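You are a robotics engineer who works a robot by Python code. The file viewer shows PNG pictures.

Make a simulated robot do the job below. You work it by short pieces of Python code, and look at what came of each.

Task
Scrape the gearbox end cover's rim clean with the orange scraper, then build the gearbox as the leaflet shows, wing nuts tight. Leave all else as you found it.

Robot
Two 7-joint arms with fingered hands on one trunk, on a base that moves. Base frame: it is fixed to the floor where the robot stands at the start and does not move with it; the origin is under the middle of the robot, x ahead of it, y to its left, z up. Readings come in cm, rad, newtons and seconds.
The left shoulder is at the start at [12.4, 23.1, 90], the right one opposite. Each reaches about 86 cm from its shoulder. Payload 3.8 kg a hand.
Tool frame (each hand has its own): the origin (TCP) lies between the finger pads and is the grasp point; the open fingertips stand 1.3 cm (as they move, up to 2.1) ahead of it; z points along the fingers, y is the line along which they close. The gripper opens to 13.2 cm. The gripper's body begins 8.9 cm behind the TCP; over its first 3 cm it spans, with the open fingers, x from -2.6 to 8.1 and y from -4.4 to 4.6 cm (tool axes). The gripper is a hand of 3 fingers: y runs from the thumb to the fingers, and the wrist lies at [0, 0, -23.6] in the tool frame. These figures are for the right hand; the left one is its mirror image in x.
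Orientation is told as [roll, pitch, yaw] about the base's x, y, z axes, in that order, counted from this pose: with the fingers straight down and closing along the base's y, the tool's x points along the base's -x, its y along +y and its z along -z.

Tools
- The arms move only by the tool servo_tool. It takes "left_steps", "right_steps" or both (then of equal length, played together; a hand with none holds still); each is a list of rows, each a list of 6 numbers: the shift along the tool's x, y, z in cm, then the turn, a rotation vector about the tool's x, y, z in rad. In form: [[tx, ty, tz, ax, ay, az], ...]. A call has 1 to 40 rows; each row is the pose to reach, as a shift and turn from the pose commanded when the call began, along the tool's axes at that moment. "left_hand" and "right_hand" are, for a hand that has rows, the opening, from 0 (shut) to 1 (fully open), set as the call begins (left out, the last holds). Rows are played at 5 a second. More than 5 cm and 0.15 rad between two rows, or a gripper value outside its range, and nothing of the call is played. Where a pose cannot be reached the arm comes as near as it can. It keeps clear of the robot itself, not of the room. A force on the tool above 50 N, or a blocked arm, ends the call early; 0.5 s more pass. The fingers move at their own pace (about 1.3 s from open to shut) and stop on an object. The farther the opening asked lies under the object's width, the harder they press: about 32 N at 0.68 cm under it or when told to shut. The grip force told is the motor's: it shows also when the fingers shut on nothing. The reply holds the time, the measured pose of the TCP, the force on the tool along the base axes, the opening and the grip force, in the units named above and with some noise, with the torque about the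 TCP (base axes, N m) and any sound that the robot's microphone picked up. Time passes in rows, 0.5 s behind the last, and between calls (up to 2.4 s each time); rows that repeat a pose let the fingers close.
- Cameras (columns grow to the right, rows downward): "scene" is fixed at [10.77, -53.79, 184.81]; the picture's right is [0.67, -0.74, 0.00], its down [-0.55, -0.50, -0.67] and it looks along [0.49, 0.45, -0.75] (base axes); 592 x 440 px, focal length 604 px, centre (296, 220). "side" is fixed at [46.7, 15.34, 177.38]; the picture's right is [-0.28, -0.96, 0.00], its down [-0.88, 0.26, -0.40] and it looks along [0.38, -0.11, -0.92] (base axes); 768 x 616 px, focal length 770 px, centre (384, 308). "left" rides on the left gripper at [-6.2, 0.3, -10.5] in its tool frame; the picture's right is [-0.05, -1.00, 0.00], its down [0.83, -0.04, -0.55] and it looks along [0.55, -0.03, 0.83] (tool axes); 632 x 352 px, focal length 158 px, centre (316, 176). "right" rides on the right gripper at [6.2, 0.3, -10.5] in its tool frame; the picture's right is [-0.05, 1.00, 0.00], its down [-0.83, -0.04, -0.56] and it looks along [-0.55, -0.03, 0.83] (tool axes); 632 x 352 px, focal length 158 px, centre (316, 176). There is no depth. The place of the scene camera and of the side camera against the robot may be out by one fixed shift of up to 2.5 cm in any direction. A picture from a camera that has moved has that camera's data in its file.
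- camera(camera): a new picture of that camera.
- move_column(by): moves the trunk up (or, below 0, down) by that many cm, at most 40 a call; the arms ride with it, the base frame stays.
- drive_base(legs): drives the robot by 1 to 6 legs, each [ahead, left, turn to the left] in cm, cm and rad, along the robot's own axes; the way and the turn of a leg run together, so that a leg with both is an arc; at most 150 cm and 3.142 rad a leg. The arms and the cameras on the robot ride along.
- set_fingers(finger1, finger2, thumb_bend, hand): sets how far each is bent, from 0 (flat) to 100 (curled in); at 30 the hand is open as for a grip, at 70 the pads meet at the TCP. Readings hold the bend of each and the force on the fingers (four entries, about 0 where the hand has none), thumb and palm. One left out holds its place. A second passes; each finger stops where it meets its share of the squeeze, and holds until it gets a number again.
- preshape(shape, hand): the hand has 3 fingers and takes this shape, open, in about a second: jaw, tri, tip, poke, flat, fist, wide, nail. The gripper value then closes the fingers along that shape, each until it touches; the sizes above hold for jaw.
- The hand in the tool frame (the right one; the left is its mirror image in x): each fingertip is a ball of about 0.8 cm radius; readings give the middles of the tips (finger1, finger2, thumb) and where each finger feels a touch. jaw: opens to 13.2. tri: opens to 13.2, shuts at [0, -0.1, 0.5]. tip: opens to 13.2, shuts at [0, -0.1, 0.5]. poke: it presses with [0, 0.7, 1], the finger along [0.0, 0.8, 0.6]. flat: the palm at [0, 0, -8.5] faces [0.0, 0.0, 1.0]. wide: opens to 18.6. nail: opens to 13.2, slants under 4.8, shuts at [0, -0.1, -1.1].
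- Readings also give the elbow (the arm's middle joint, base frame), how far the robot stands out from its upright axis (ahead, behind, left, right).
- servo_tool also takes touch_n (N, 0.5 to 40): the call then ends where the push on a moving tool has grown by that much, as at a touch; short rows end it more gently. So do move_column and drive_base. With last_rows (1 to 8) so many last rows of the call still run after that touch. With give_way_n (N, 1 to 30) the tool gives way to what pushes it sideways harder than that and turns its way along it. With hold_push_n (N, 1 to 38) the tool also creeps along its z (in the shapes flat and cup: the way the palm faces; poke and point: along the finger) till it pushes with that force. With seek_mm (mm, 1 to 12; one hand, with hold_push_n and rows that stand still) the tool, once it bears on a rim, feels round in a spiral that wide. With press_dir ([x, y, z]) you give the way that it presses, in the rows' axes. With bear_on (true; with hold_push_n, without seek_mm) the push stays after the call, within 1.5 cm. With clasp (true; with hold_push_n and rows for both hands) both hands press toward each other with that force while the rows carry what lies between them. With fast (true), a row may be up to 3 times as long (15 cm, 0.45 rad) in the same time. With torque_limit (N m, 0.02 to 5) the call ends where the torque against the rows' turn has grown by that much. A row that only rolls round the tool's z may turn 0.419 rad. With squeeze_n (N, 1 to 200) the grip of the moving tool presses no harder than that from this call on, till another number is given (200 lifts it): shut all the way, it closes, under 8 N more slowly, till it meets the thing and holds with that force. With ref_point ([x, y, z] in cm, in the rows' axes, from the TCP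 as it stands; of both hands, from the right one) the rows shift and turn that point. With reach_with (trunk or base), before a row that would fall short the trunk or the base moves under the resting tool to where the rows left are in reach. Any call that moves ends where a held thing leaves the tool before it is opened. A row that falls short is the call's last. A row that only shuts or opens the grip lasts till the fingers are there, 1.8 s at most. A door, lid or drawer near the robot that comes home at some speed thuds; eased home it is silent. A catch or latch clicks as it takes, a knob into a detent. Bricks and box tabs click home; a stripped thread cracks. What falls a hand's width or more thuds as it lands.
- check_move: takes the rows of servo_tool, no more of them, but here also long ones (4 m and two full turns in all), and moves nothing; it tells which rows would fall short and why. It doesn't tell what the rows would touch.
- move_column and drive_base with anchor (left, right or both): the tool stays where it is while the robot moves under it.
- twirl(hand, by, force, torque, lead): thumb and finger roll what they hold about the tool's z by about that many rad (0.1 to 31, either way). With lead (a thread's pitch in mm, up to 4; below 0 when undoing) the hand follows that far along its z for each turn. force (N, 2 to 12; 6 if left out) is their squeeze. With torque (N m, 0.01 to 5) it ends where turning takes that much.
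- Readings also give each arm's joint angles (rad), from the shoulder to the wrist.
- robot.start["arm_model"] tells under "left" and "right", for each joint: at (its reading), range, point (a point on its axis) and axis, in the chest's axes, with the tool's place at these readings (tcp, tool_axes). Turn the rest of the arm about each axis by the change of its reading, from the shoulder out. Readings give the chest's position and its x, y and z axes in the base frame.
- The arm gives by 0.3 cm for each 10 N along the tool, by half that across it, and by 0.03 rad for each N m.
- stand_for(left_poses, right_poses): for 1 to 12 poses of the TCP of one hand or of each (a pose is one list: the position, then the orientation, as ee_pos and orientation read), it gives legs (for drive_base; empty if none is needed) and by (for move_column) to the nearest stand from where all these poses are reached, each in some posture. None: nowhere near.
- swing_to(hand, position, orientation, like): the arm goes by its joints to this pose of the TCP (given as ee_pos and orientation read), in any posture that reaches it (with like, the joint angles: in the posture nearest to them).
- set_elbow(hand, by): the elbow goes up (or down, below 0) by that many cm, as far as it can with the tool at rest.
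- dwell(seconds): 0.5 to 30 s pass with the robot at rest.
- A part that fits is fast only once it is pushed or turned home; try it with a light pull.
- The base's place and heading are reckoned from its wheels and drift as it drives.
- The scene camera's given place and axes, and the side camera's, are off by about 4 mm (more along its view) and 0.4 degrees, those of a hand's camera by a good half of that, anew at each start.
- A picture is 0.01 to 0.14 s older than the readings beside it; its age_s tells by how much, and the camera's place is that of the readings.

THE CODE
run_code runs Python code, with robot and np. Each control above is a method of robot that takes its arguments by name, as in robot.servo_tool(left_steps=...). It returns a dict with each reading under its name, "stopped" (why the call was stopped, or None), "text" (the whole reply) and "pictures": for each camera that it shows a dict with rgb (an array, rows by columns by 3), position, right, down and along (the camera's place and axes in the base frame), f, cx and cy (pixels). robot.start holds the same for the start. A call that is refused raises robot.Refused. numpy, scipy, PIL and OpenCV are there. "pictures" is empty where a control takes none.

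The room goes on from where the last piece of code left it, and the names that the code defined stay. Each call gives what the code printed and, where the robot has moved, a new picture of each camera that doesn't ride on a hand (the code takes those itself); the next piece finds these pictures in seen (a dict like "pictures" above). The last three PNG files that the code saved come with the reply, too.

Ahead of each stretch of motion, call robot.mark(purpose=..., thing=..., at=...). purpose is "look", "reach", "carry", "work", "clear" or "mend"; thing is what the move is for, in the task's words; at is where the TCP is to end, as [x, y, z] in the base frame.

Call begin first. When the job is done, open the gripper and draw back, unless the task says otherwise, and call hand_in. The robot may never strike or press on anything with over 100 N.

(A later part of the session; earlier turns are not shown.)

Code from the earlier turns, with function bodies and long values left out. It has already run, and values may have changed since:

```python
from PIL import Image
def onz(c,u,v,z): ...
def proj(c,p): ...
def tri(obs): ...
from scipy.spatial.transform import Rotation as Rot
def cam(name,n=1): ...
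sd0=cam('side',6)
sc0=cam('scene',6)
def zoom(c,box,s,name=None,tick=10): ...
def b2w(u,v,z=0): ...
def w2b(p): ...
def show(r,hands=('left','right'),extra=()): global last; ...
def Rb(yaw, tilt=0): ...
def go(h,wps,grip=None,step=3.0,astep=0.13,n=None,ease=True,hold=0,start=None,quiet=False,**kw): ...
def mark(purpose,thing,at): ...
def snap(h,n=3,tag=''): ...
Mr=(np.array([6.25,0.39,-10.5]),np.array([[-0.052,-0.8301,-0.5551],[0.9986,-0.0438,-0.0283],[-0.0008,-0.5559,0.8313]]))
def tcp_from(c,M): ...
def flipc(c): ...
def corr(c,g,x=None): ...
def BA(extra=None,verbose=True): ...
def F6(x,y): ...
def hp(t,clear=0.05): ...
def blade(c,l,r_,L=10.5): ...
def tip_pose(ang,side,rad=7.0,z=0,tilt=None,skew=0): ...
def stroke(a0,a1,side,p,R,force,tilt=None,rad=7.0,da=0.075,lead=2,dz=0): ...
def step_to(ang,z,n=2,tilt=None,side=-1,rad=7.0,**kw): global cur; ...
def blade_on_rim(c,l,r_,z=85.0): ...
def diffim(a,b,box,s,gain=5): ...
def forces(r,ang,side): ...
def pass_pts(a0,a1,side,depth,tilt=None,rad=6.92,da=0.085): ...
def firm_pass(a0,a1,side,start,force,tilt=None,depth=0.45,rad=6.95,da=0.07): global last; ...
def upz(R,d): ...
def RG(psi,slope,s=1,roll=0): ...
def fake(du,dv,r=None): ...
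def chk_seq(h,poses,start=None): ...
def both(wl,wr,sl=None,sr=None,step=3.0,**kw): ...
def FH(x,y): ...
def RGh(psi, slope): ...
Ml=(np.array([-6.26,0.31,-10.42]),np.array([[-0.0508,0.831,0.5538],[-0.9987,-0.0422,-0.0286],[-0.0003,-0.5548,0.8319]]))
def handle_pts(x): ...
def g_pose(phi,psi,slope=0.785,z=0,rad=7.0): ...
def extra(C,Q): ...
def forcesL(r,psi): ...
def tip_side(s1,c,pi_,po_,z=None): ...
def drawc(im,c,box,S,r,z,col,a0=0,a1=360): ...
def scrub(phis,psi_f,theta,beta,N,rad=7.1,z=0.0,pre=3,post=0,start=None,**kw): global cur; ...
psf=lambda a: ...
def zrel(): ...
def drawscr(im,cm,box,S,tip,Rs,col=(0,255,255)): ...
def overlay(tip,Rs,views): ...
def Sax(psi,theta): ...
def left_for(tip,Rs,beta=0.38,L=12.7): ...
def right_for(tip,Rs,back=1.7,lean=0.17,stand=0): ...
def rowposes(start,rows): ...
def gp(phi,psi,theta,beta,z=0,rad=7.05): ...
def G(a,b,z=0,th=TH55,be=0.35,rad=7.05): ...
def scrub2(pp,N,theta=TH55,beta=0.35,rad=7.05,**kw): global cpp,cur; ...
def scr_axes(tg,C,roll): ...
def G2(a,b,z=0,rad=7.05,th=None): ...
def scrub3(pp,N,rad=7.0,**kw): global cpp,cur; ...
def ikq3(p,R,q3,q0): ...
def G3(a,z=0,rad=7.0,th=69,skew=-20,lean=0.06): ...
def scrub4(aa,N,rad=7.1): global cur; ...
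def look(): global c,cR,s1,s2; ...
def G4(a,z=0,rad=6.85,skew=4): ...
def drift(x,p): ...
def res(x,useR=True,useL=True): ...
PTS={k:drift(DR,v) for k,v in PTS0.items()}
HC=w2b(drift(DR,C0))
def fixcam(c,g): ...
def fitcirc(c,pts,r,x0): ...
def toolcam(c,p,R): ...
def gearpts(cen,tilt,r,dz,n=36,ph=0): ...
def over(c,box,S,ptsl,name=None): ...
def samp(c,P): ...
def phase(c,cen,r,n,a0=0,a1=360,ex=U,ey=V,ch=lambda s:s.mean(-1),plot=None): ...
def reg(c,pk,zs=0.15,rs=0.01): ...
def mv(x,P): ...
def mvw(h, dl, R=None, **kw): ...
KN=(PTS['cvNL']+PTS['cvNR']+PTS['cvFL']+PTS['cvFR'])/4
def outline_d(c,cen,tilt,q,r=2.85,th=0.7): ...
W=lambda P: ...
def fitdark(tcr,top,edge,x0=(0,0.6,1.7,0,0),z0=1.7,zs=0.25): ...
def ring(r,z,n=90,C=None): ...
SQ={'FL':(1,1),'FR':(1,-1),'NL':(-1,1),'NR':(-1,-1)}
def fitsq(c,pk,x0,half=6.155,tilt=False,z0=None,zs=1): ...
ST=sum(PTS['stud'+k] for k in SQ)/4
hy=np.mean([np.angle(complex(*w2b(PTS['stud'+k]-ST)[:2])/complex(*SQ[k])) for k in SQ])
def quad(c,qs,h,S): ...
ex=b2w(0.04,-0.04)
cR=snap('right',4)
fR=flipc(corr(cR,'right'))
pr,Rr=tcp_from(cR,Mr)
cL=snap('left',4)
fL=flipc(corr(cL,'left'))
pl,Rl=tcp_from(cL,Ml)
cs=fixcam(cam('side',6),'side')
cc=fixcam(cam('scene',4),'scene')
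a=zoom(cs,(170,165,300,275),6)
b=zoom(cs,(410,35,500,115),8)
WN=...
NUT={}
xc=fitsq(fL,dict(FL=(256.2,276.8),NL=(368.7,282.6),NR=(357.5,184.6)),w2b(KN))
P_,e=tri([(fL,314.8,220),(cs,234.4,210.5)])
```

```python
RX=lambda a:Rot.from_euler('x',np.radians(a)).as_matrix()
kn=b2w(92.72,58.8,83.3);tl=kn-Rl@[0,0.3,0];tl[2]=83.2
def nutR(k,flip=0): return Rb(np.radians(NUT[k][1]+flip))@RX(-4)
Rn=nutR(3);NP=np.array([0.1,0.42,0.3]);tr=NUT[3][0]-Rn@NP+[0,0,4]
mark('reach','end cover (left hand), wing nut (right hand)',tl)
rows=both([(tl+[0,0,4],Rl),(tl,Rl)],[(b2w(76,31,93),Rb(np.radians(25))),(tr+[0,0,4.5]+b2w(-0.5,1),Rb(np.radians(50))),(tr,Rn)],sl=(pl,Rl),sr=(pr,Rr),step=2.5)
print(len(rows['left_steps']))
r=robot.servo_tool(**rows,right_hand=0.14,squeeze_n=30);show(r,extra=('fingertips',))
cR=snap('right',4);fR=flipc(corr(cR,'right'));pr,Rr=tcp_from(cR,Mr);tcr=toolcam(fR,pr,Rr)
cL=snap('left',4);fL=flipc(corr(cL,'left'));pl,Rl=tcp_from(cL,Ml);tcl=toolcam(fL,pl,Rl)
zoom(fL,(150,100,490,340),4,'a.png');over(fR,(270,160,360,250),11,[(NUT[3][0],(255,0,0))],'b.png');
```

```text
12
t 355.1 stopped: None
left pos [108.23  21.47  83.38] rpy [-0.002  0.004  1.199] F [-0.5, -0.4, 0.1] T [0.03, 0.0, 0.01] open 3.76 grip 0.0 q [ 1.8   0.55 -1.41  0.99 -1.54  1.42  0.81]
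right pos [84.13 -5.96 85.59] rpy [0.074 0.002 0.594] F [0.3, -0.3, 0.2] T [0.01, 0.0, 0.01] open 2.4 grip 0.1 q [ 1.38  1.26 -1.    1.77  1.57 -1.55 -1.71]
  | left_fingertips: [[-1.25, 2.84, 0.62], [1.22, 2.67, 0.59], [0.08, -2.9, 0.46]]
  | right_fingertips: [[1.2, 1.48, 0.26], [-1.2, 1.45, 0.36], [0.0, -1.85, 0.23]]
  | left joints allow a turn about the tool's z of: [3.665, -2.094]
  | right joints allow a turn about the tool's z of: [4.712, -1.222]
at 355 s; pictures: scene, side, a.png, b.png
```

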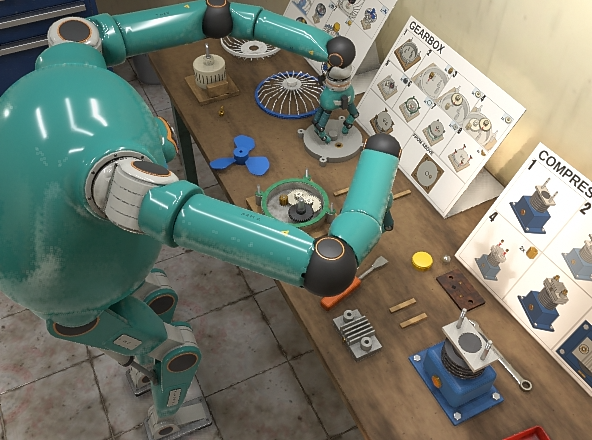

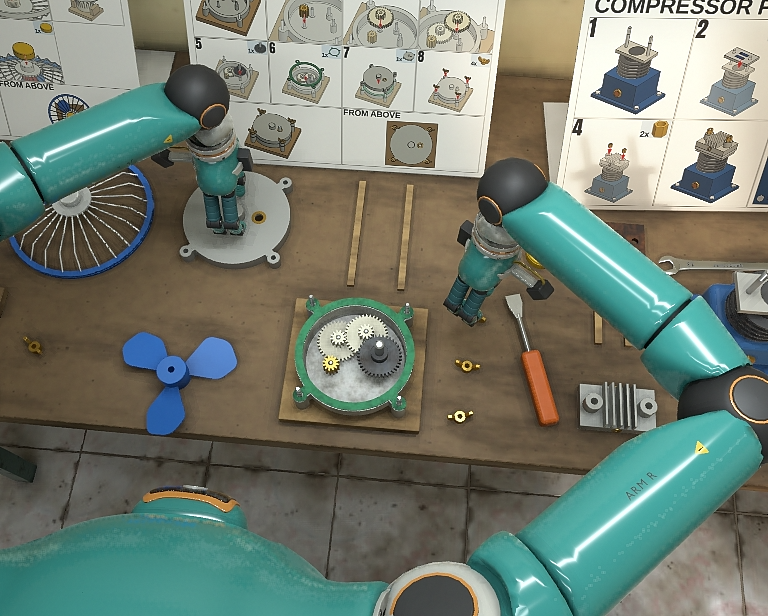

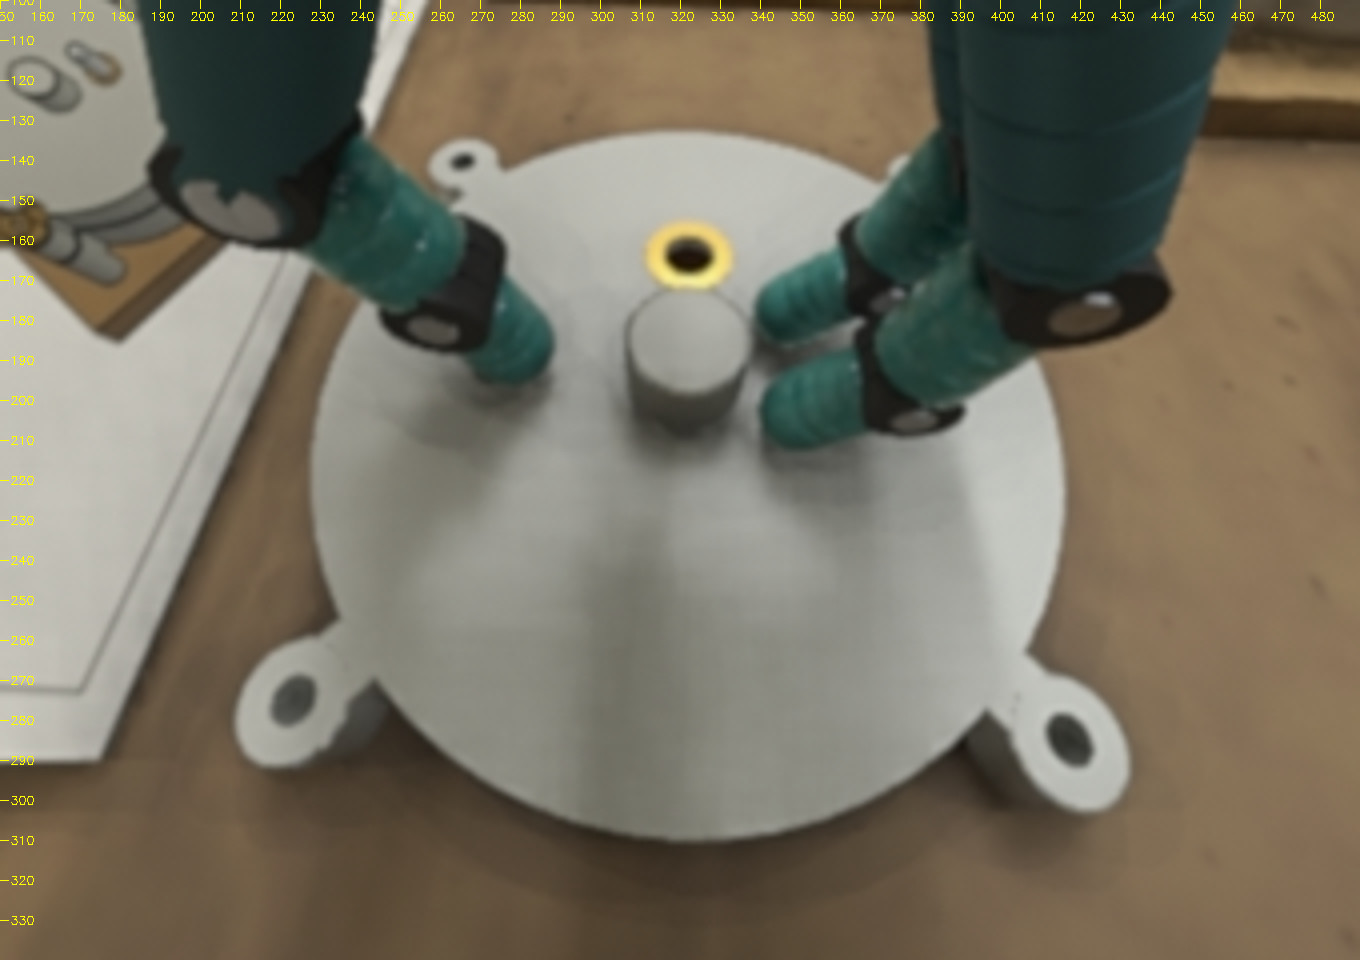

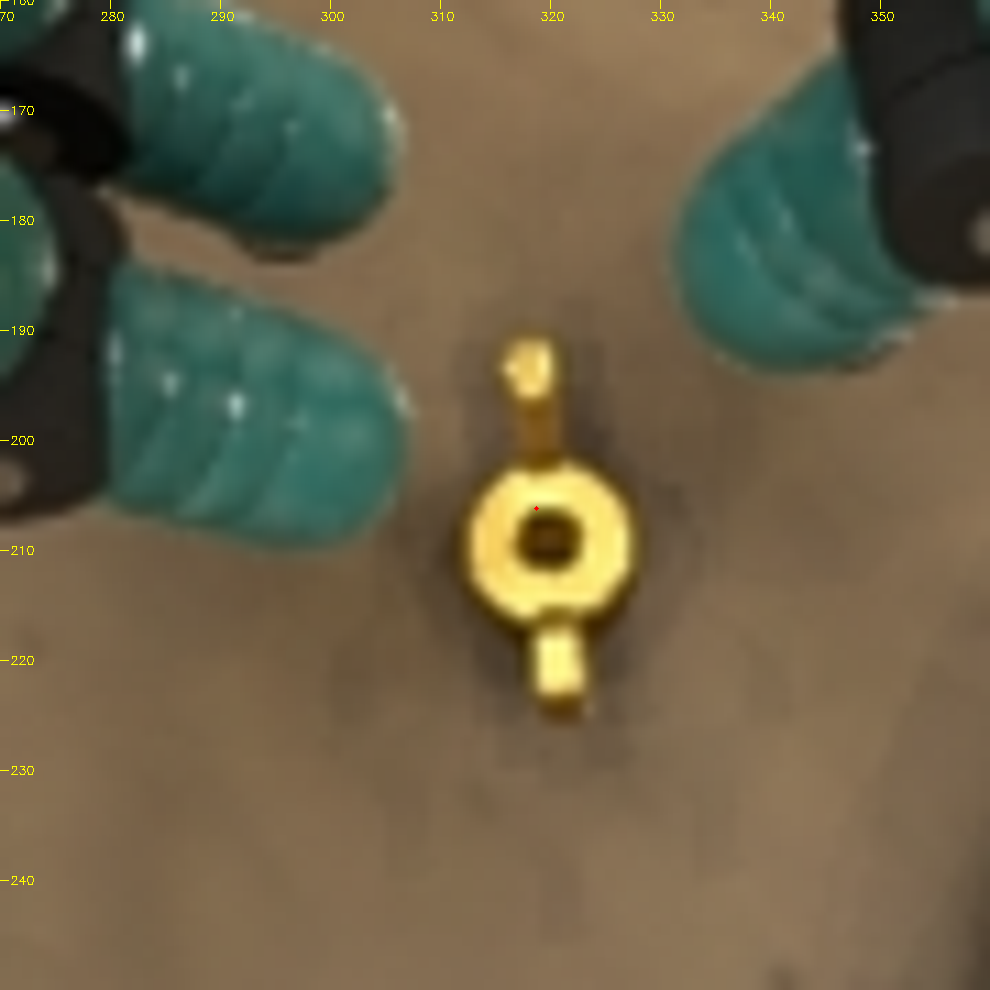

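```python
xc=fitsq(fL,dict(FL=(223.4,275),NL=(417.5,285),FR=(265.7,140.3)),w2b(KN))
ct=Rl.T@(b2w(*xc[:3])-pl);print('cover centre in tool',ct,'knob top',onz(tcl,322.2,185,ct[2]-1.6))
n0=onz(fR,319.9,209,81.18-(85.5-pr[2]));a=onz(fR,318,193.3,81.85);b=onz(fR,320.8,220.2,81.85);dd=w2b(a-b);print(w2b(n0),w2b(pr),np.degrees(np.arctan2(dd[1],dd[0])),np.linalg.norm(onz(fR,312.5,209,81.18)-onz(fR,327.5,209,81.18)))
NP=np.array([0.13,0.4,0.3]);d=n0-Rr@NP-pr;print(w2b(d))
dl=Rl@np.array([ct[0],ct[1]-0.35,ct[2]-1.42])
zs=np.arange(0.45,4.5,0.4)
Rw=[list(Rr.T@(np.array([d[0],d[1],0])*min(1,z/1.5)-[0,0,z]))+[0,0,0] for z in zs]
Lw=[list(Rl.T@dl*min(1,z/1.5))+[0,0,0] for z in zs]
r=robot.servo_tool(left_steps=Lw,right_steps=Rw,right_hand=0.17,touch_n=2);show(r,extra=('fingertips',))
cR=snap('right',4);fR=flipc(corr(cR,'right'));pr,Rr=tcp_from(cR,Mr);tcr=toolcam(fR,pr,Rr)
zoom(fR,(270,145,360,225),11,'b.png');
```

```text
[92.66 58.69 81.79] [-0.18] [-0.2 -0.1  0.1 -0.1  0.1  0.3]
cover centre in tool [0.03 0.46 1.5 ] knob top [-0.08  0.47 -0.1 ]
[80.23 24.29 81.15] [80.71 24.65 85.47] 56.48576165170093 1.4468734359842137
[-0.07 -0.5  -4.05]
t 357.9 stopped: stopped in row 11 (right hand): the force on the tool changed by as much as was asked; the commanded pose now lies on the row's line, as far along as the tool got
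left pos [107.83  21.45  83.23] rpy [-0.001  0.002  1.199] F [-1.0, 0.0, 1.3] T [0.01, 0.04, 0.02] open 4.06 grip 0.1 q [ 1.8   0.55 -1.41  1.   -1.54  1.42  0.82]
right pos [83.97 -6.82 81.55] rpy [0.072 0.002 0.594] F [-0.1, -0.6, 1.9] T [-0.02, -0.01, 0.01] open 3.08 grip 0.1 q [ 1.32  1.23 -1.03  1.74  1.51 -1.48 -1.74]
  | left_fingertips: [[-1.17, 2.8, 0.52], [1.17, 2.82, 0.55], [0.04, -2.94, 0.35]]
  | right_fingertips: [[1.19, 2.39, 0.5], [-1.23, 2.41, 0.66], [-0.03, -2.44, 0.44]]
  | left joints allow a turn about the tool's z of: [3.665, -2.094]
  | right joints allow a turn about the tool's z of: [4.712, -1.222]
  | stopped in row 11 (right hand): the force on the tool changed by as much as was asked; the commanded pose now lies on the row's line, as far along as the tool got
at 358 s; pictures: scene, side, b.png
```

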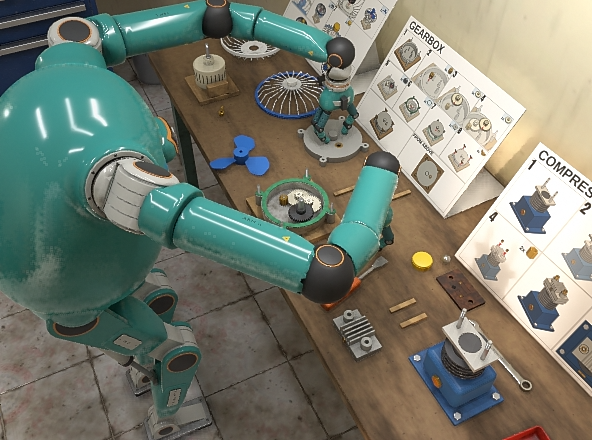

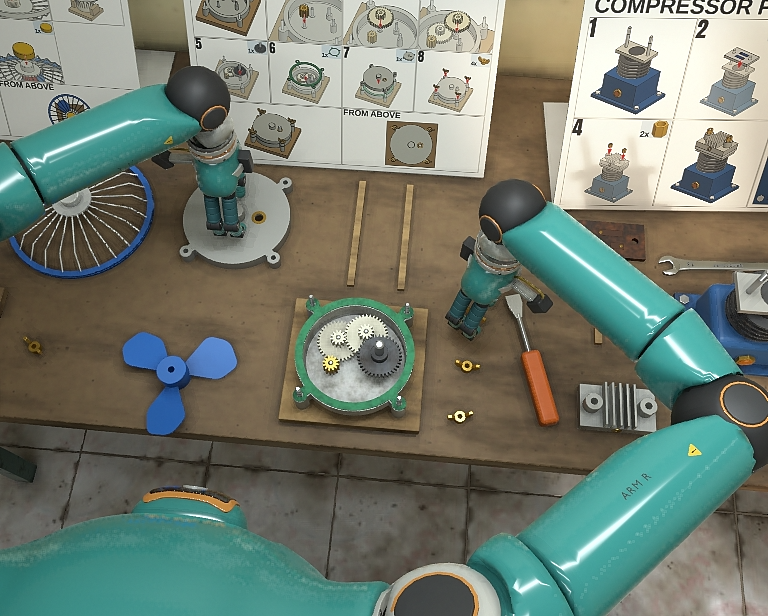

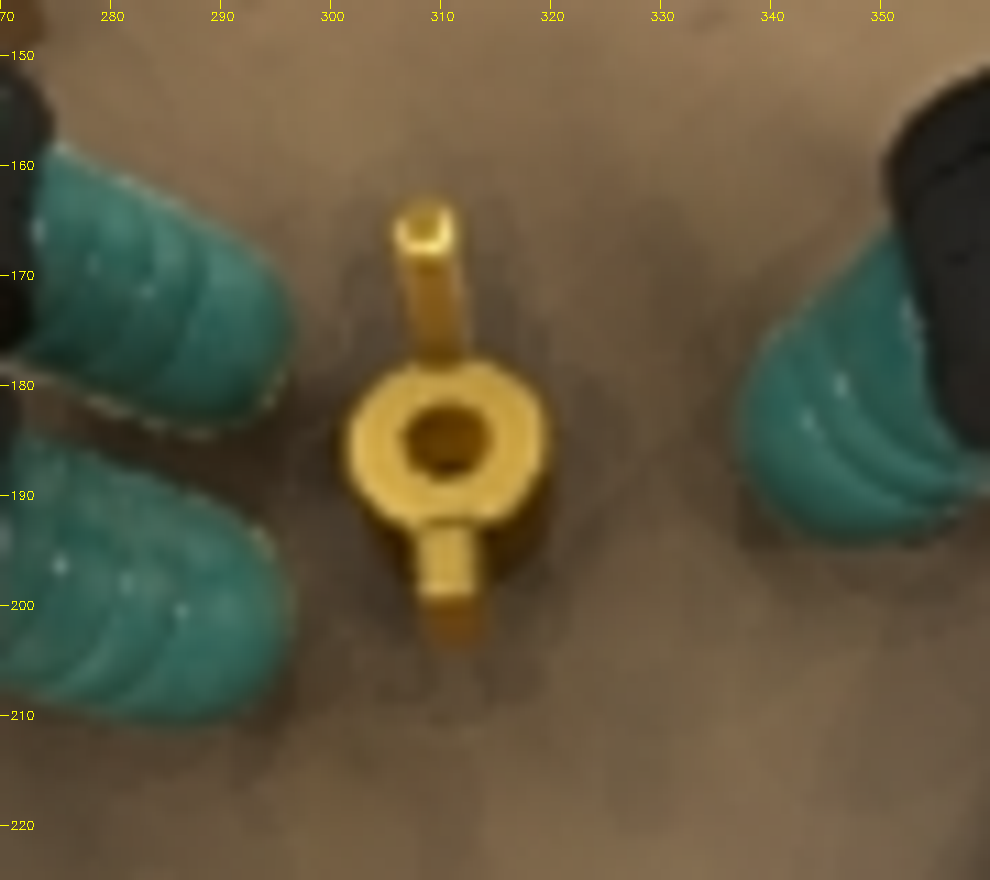

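```python
w=Rr@[0,0.15,0];w[2]=0
r=mvw('right',[w+[0,0,0.03],w-[0,0,0.05],w-[0,0,0.14],w-[0,0,0.14]],right_hand=0,squeeze_n=12)
r=mvw('left',[[0,0,0],[0,0,-0.05],[0,0,-0.08],[0,0,-0.08],[0,0,-0.08]],left_hand=0,squeeze_n=30)
cR=snap('right',4);fR=flipc(corr(cR,'right'));pr,Rr=tcp_from(cR,Mr);tcr=toolcam(fR,pr,Rr)
cL=snap('left',4);fL=flipc(corr(cL,'left'));pl,Rl=tcp_from(cL,Ml);tcl=toolcam(fL,pl,Rl)
Image.fromarray(np.hstack([zoom(fR,(270,145,360,225),8),zoom(fL,(270,145,360,225),8)])).save('a.png')
```

```text
t 359.2 stopped: None
right pos [83.89 -6.48 81.54] rpy [0.072 0.002 0.594] F [1.1, -0.1, 0.9] T [-0.02, -0.01, 0.01] open 0.38 grip 8.1 q [ 1.31  1.23 -1.03  1.75  1.51 -1.48 -1.73]
  | right_finger forces: [1.7, 1.9, 0.0, 0.1, 4.0, 0.0]
  | right_fingertips: [[1.21, 0.75, 0.62], [-1.2, 1.11, 0.6], [-0.05, -1.25, 0.5]]
  | right joints allow a turn about the tool's z of: [4.712, -1.222]
  bench [80.6  24.15 81.54]
t 360.7 stopped: None
left pos [107.85  21.4   83.2 ] rpy [-0.001  0.002  1.199] F [-1.4, 1.3, 1.6] T [0.08, 0.12, -0.02] open 1.8 grip 30.0 q [ 1.8   0.55 -1.41  1.   -1.54  1.42  0.82]
  | left_finger forces: [12.9, 8.6, 0.1, 0.0, 17.1, 0.1]
  | left_fingertips: [[-1.14, 1.78, 0.45], [1.28, 1.88, 0.53], [-0.01, -1.43, 0.34]]
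  | left joints allow a turn about the tool's z of: [3.665, -2.094]
  bench [92.92 58.79 83.2 ]
at 361 s; pictures: scene, side, a.png
```

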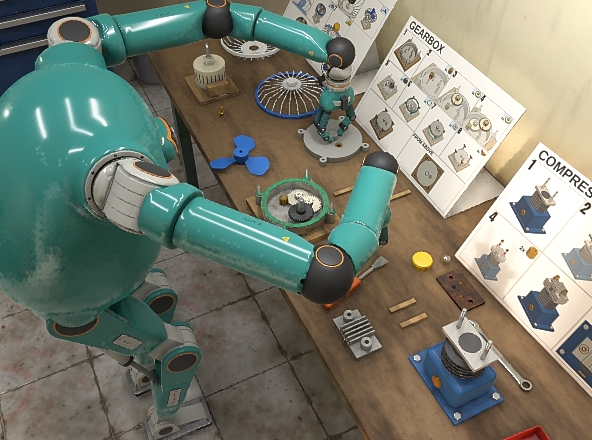

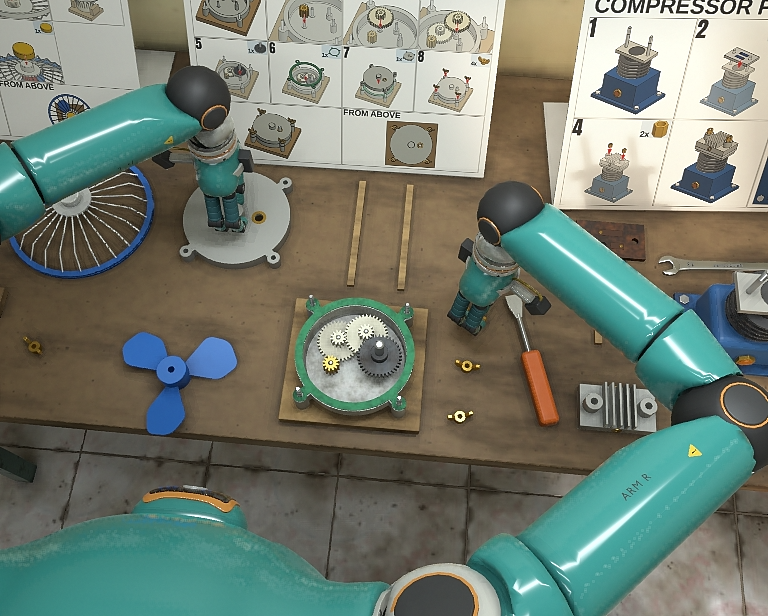

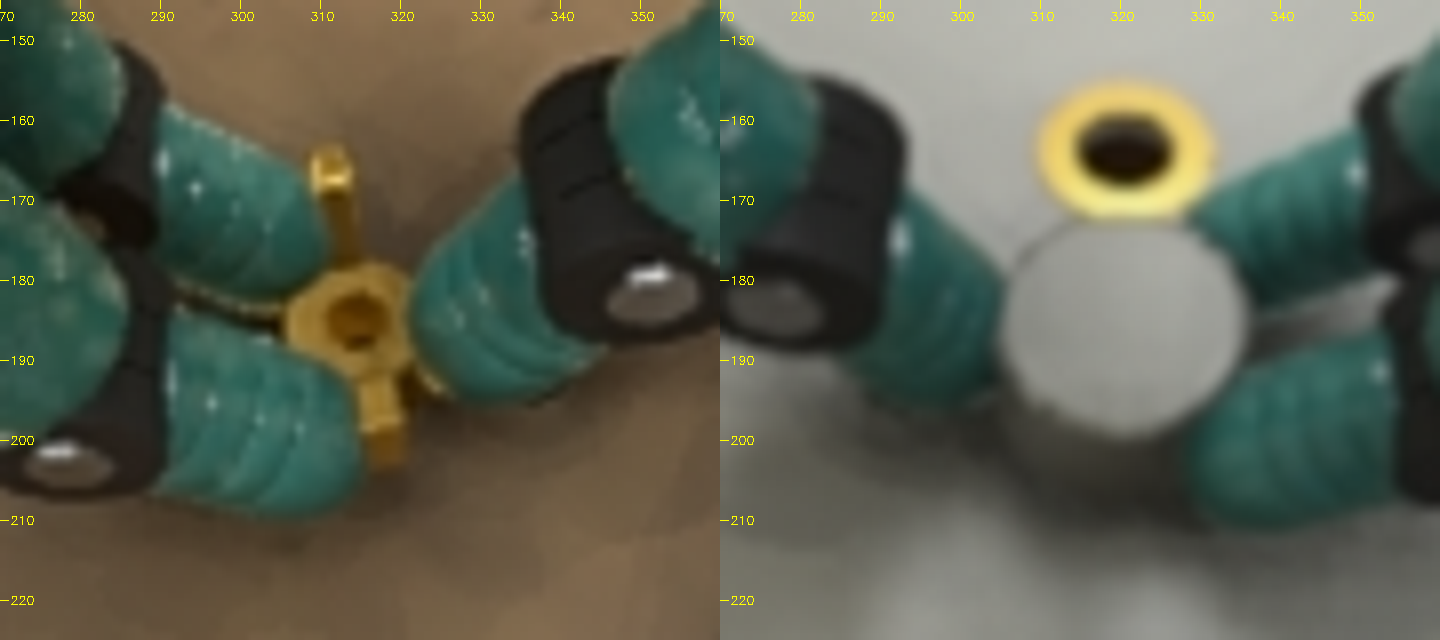

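```python
mark('carry','end cover',b2w(*HC)+[0,0,3.2])
Lw=[list(Rl.T@np.array(d))+[0,0,0] for d in([0,0,0.4],[0,0,1.4],[0,0,3.2],b2w(-0.5,-0.4,5.6),b2w(-1.5,-1.3,8),b2w(-3,-2.8,9.8))]
Rw=[list(Rr.T@np.array(d))+[0,0,0] for d in([0,0,0.4],[0,0,1.4],[0,0,3],[0,0,5],[0,0,7],[0,0,8])]
r=robot.servo_tool(left_steps=Lw,right_steps=Rw);show(r,extra=('fingertips','finger forces'))
cR=snap('right',4);fR=flipc(corr(cR,'right'));pr,Rr=tcp_from(cR,Mr);tcr=toolcam(fR,pr,Rr)
cL=snap('left',4);fL=flipc(corr(cL,'left'));pl,Rl=tcp_from(cL,Ml);tcl=toolcam(fL,pl,Rl)
zoom(fL,(190,110,450,320),5,'a.png');zoom(fR,(280,150,350,215),12,'b.png');
```

```text
t 362.2 stopped: stopped in row 5 (right hand): the held thing left the tool; the commanded pose is now the measured one
left pos [107.7   21.55  87.62] rpy [-0.002  0.004  1.199] F [-0.6, -0.3, -4.5] T [0.0, -0.01, 0.01] open 1.72 grip 30.0 q [ 1.86  0.59 -1.38  1.06 -1.51  1.48  0.85]
right pos [83.86 -6.43 85.86] rpy [0.074 0.002 0.594] F [0.1, 0.6, 1.4] T [0.0, 0.01, -0.04] open 0.01 grip 10.4 q [ 1.36  1.27 -0.98  1.78  1.56 -1.55 -1.71]
  | left_finger forces: [15.0, 12.9, 0.1, 0.0, 25.6, 0.1]
  | left_fingertips: [[-1.14, 1.78, 0.45], [1.17, 1.66, 0.52], [-0.01, -1.43, 0.34]]
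  | right_finger forces: [0.1, 0.0, 0.0, 0.1, 0.0, 0.0]
  | right_fingertips: [[1.19, 0.32, 0.35], [-1.21, 0.29, 0.46], [-0.04, -0.42, 0.11]]
  | left joints allow a turn about the tool's z of: [3.84, -2.094]
  | right joints allow a turn about the tool's z of: [4.712, -1.222]
  | stopped in row 5 (right hand): the held thing left the tool; the commanded pose is now the measured one
at 362 s; pictures: scene, side, a.png, b.png
```

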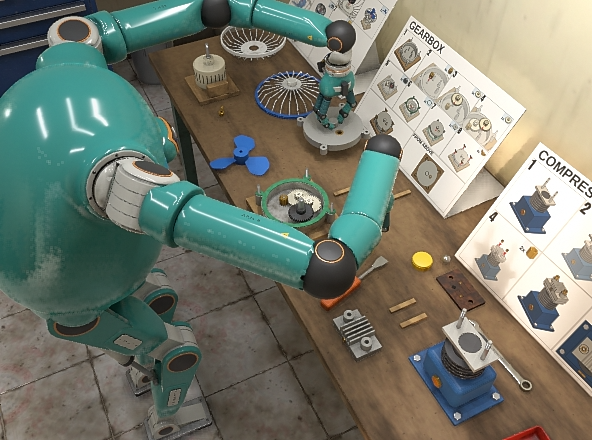

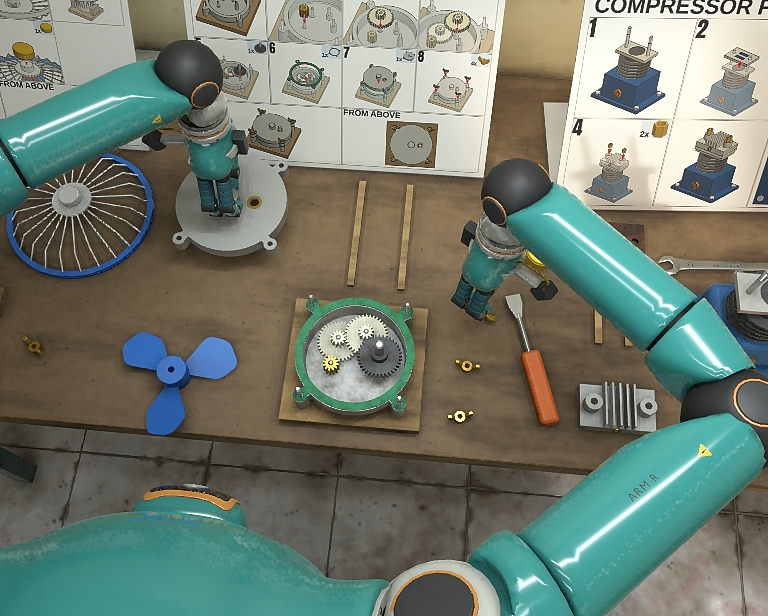

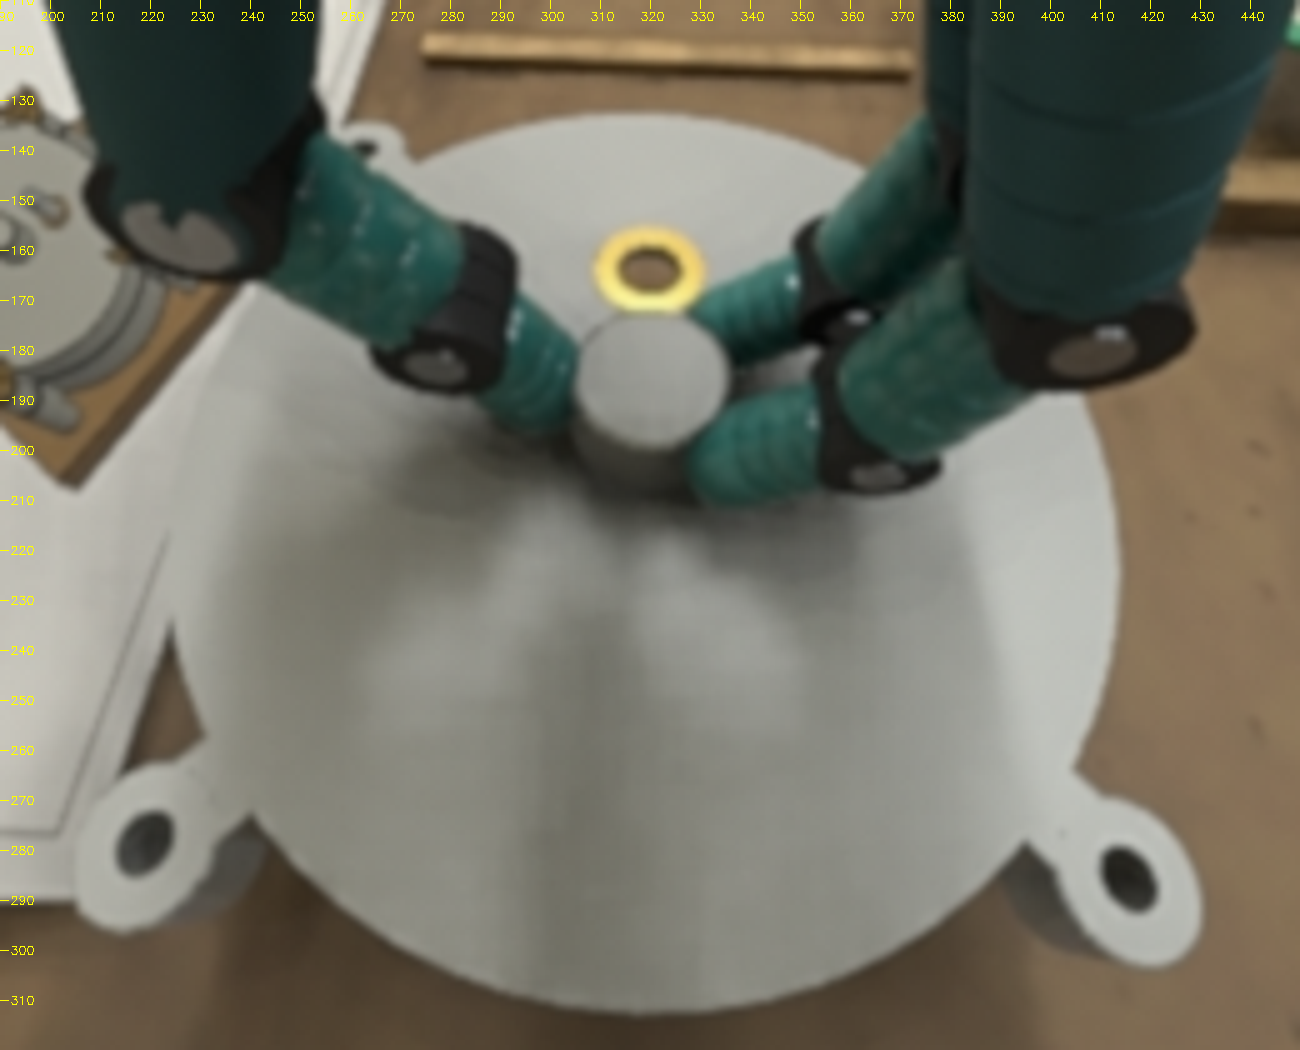

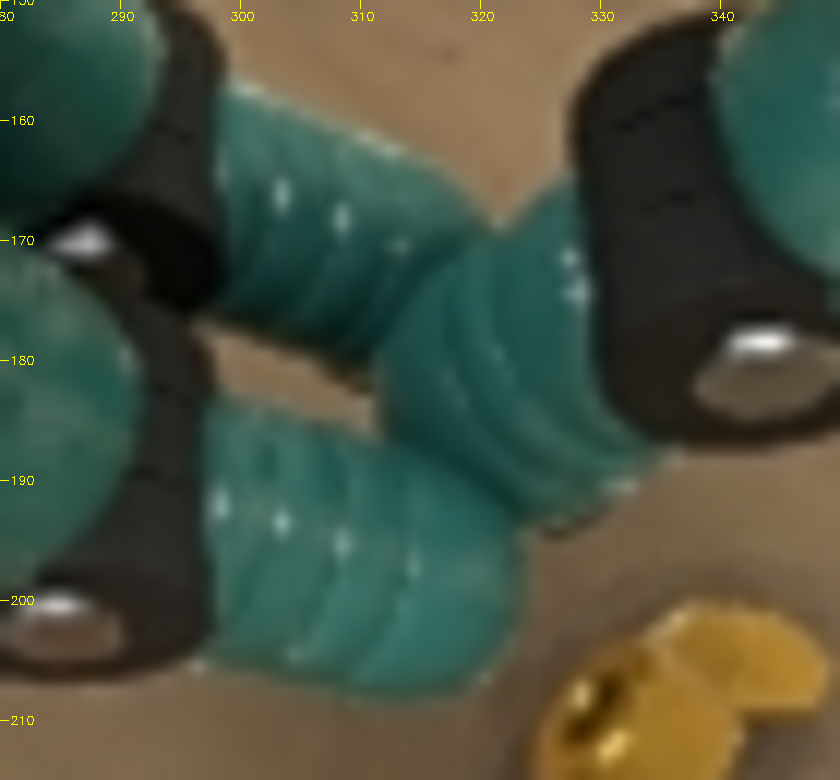

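```python
xc=fitsq(fL,dict(FL=(219,278.6),NL=(415.8,285.8),FR=(262.6,139.7)),w2b(pl),tilt=True)
def sqpose(x): return b2w(*x[:3]),Rot.from_rotvec(b2w(x[4],x[5],0)).as_matrix()@Rot.from_euler('z',x[3]).as_matrix()
c0,Rc=sqpose(xc);print(proj(fL,c0+Rc@b2w(0,-3.2,0.1)),'seen 319.8,163.8')
ct=Rl.T@(c0-pl);print(ct)
Rn=Rot.from_euler('z',hy).as_matrix()@Rc.T@Rl
t=ST-Rn@ct;t[2]=89.05+0.8+0.35+ct[2]
print(w2b(t))
r=go('left',[(pl+b2w(-2,-2,4.2),Rn),(t+b2w(12,11,2.3),Rn),(t+b2w(2.5,2.3,2),Rn),(t,Rn)],step=2.6,start=(pl,Rl),hold=1)
cL=snap('left',4);fL=flipc(corr(cL,'left'));pl,Rl=tcp_from(cL,Ml);tcl=toolcam(fL,pl,Rl)
cR=snap('right',4);fR=flipc(corr(cR,'right'));pr,Rr=tcp_from(cR,Mr)
cs=fixcam(cam('side',4),'side');cc=fixcam(cam('scene',4),'scene')
over(fL,(190,110,450,340),5,[(np.array([PTS['stud'+k] for k in SQ]+[PTS['shaft']]),(255,0,0))],'a.png');zoom(cs,(275,270,435,425),7,'b.png');
Image.fromarray(fR['rgb']).resize((1264,704),Image.BICUBIC).save('c.png')
```

```text
[92.46 58.76 86.07] [ 0.51 -0.17 -2.06] [-0.  0.  0. -0. -0.  0.]
[320.41 163.71] seen 319.8,163.8
[-0.1   0.32  1.4 ]
[72.45 39.94 91.6 ]
t 365.6 stopped: None
left pos [81.85 11.08 91.54] rpy [0.031 0.005 1.178] F [0.1, 0.4, -4.3] T [-0.03, -0.01, 0.04] open 1.74 grip 30.1 q [ 2.01  0.34 -1.35  1.5  -1.46  1.52  1.55]
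  | left_bend: [64.0, 65.0, 66.0]
  | left_finger forces: [15.3, 14.2, 0.0, 0.0, 25.8, 0.1]
  | left_fingertips: [[-1.14, 1.78, 0.45], [1.2, 1.68, 0.36], [-0.01, -1.43, 0.34]]
  | left joints allow a turn about the tool's z of: [4.538, -1.396]
  bench [72.38 39.8  91.54] rows 15
at 366 s; pictures: scene, side, a.png, b.png, c.png
```

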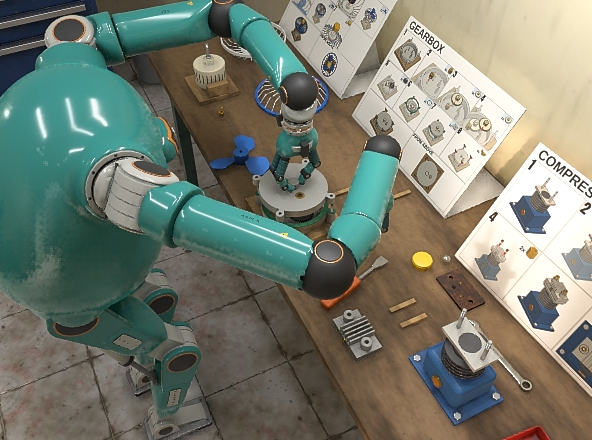

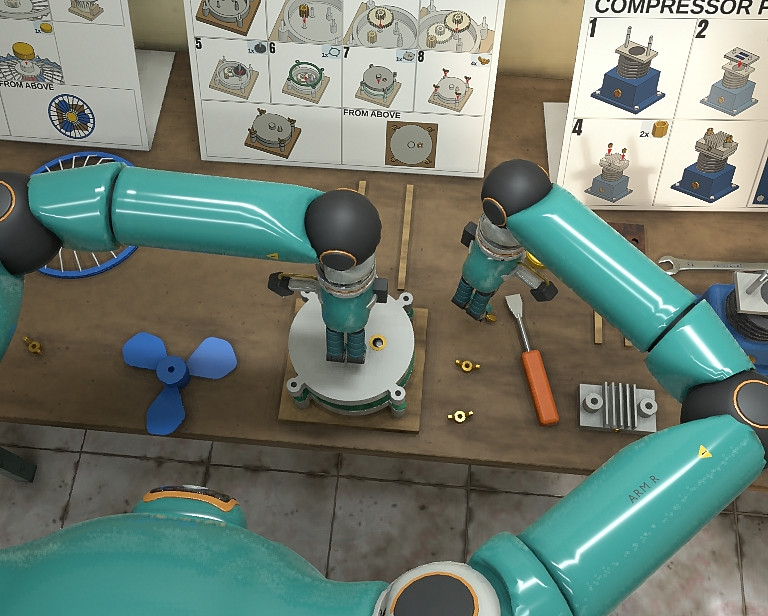

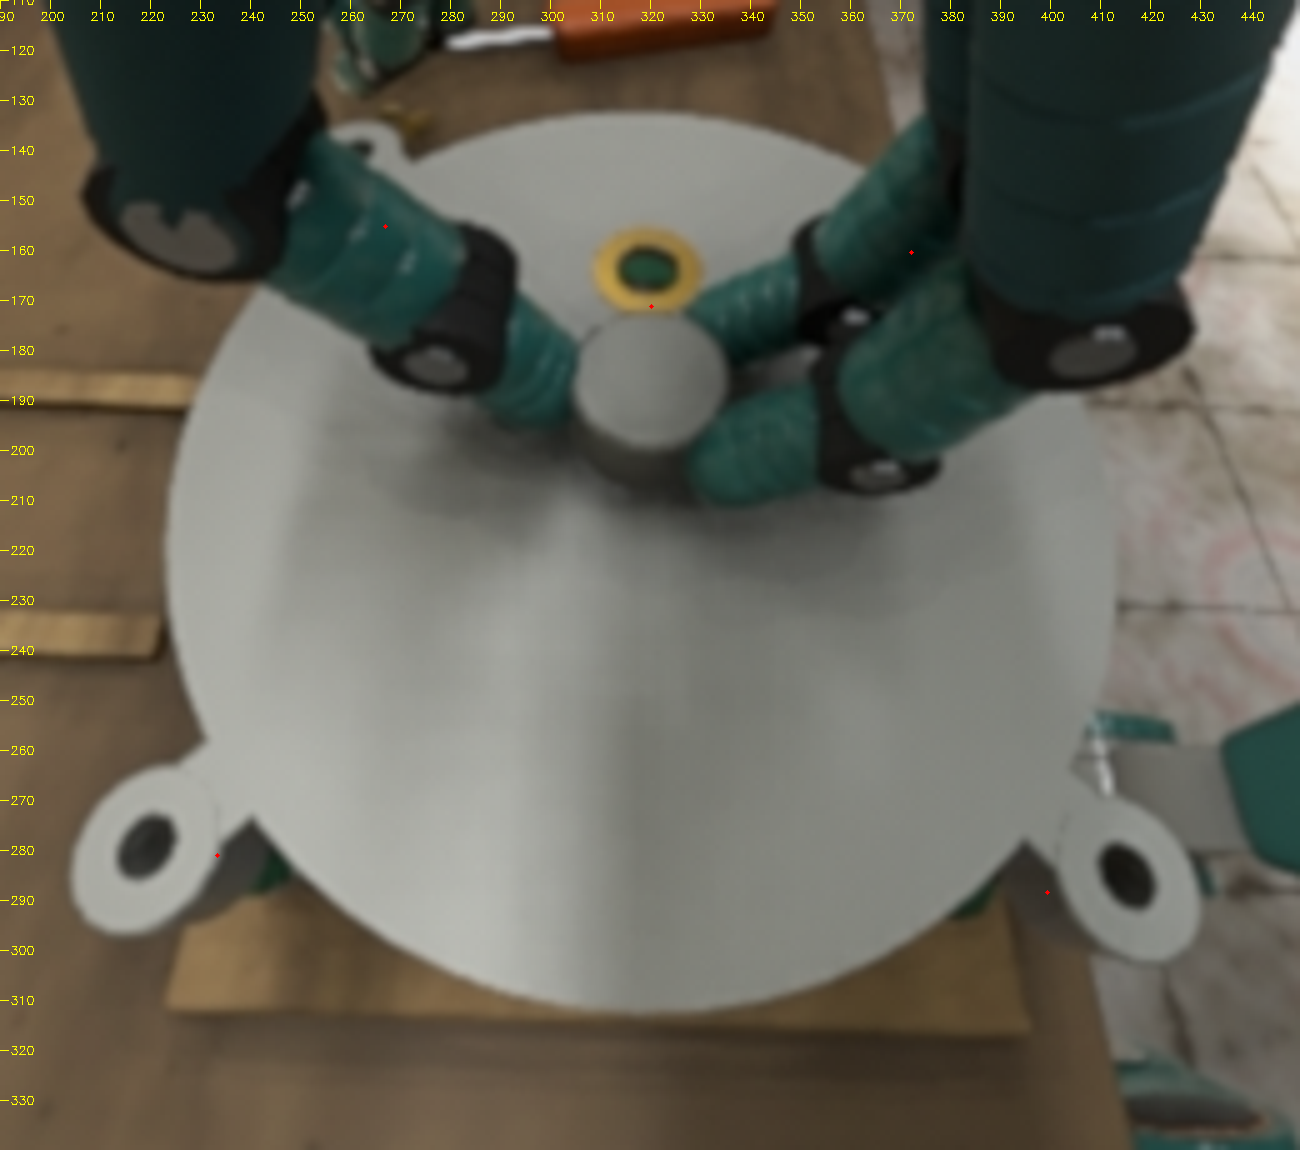

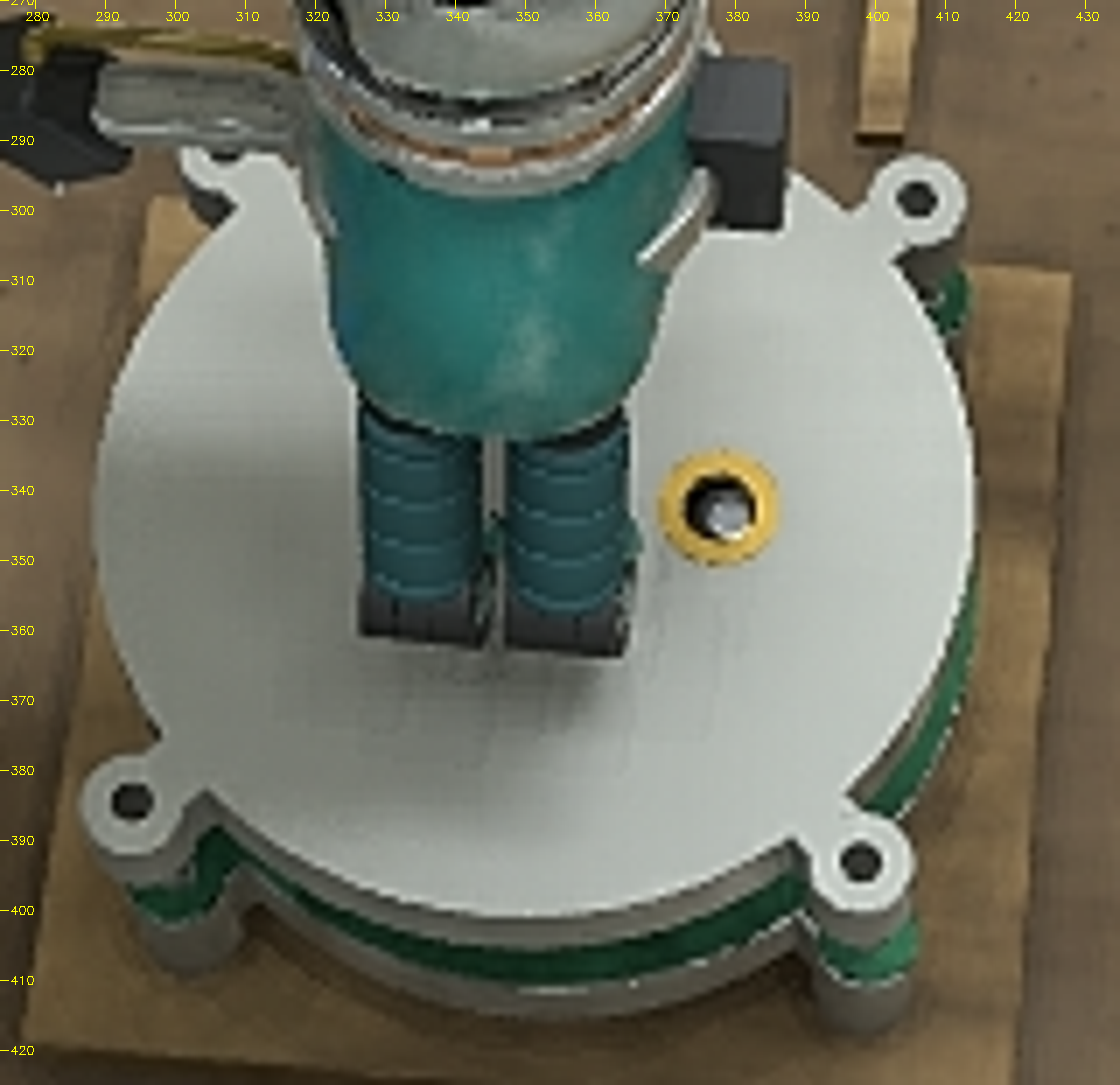

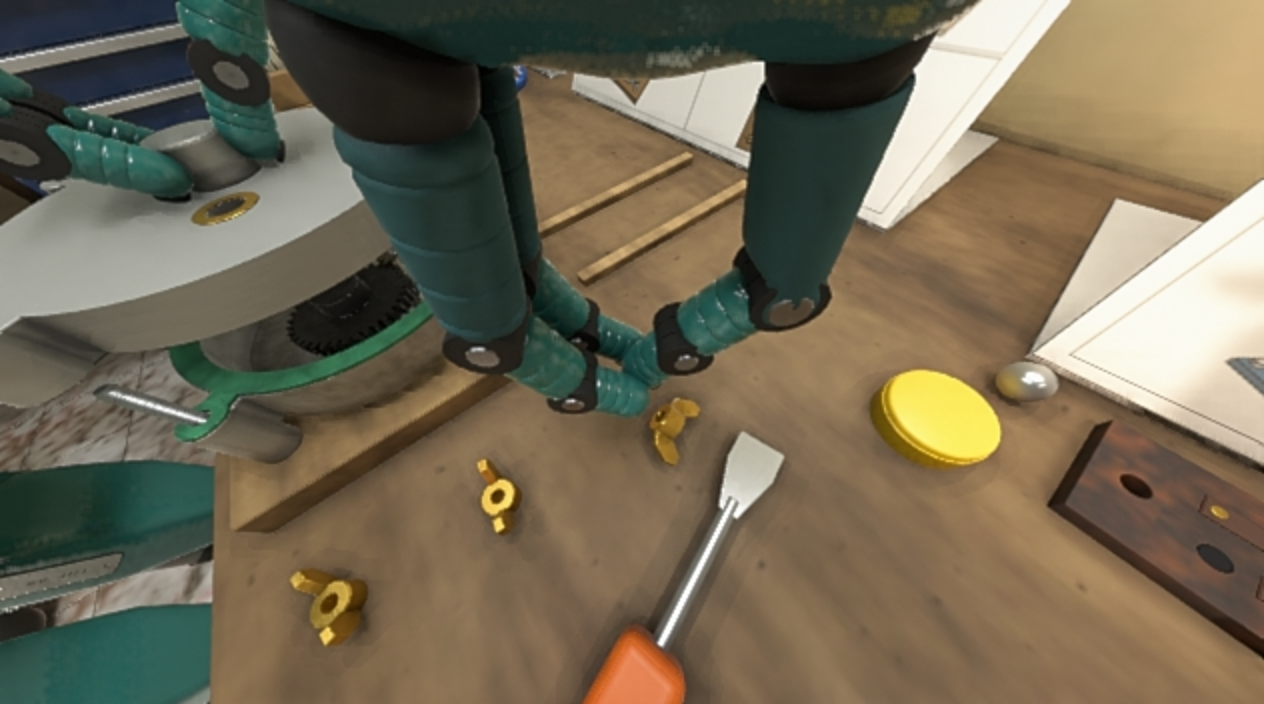

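```python
xc=fitsq(fL,dict(FL=(219.2,279.4),NL=(415.3,285.2),FR=(262,139.8)),w2b(pl),tilt=True)
print('left cam err',xc[:3]-w2b(ST),np.degrees(xc[3]-hy))
xs=fitsq(cs,dict(NL=(293.8,384.6),NR=(397.9,393.1),FR=(405.9,298.4)),xc[:3],z0=90.15,zs=0.05)
print('side err',xs[:3]-w2b(ST),np.degrees(xs[3]-hy))
P_,e=tri([(cs,377.9,342.6),(fR,112.7,104),(fL,319.5,163.8)]);print(w2b(P_),e,w2b(PTS['shaft']),proj(cs,PTS['shaft']),w2b(onz(cs,377.9,342.6,90.2)))
print(proj(fL,PTS['bdNL']),'seen 395.6,316.2')
q=proj(cc,b2w(*xs[:3])).astype(int)
over(cc,(q[0]-50,q[1]-35,q[0]+50,q[1]+55),11,[(np.array([b2w(*xs[:3])+Rot.from_euler('z',xs[3]).apply(b2w(6.155*a,6.155*b,0)) for a,b in SQ.values()]),(255,0,0)),(np.array([PTS['stud'+k] for k in SQ]),(0,255,255))],'a.png');
```

```text
[72.12 39.88 89.99] [-0.34 -0.34 -0.27] [ 0. -0. -0. -0.  0.  0.]
left cam err [ 0.03 -0.16  2.28] 0.5521259393194721
[71.81 40.28 90.14] [-0.51] [-0.3 -0.   0.3  0.3  0.  -0.3 -0.1]
side err [-0.28  0.23  2.43] 0.3786478789461042
[71.88 36.87 90.14] [array([ 1.5, -0.9]), array([ 2.1, -1.8]), array([2.9, 1.5])] [72.01 36.79 89.05] [380.11 344.1 ] [71.74 37.04 90.2 ]
[400.26 321.88] seen 395.6,316.2
at 366 s; pictures: a.png
```

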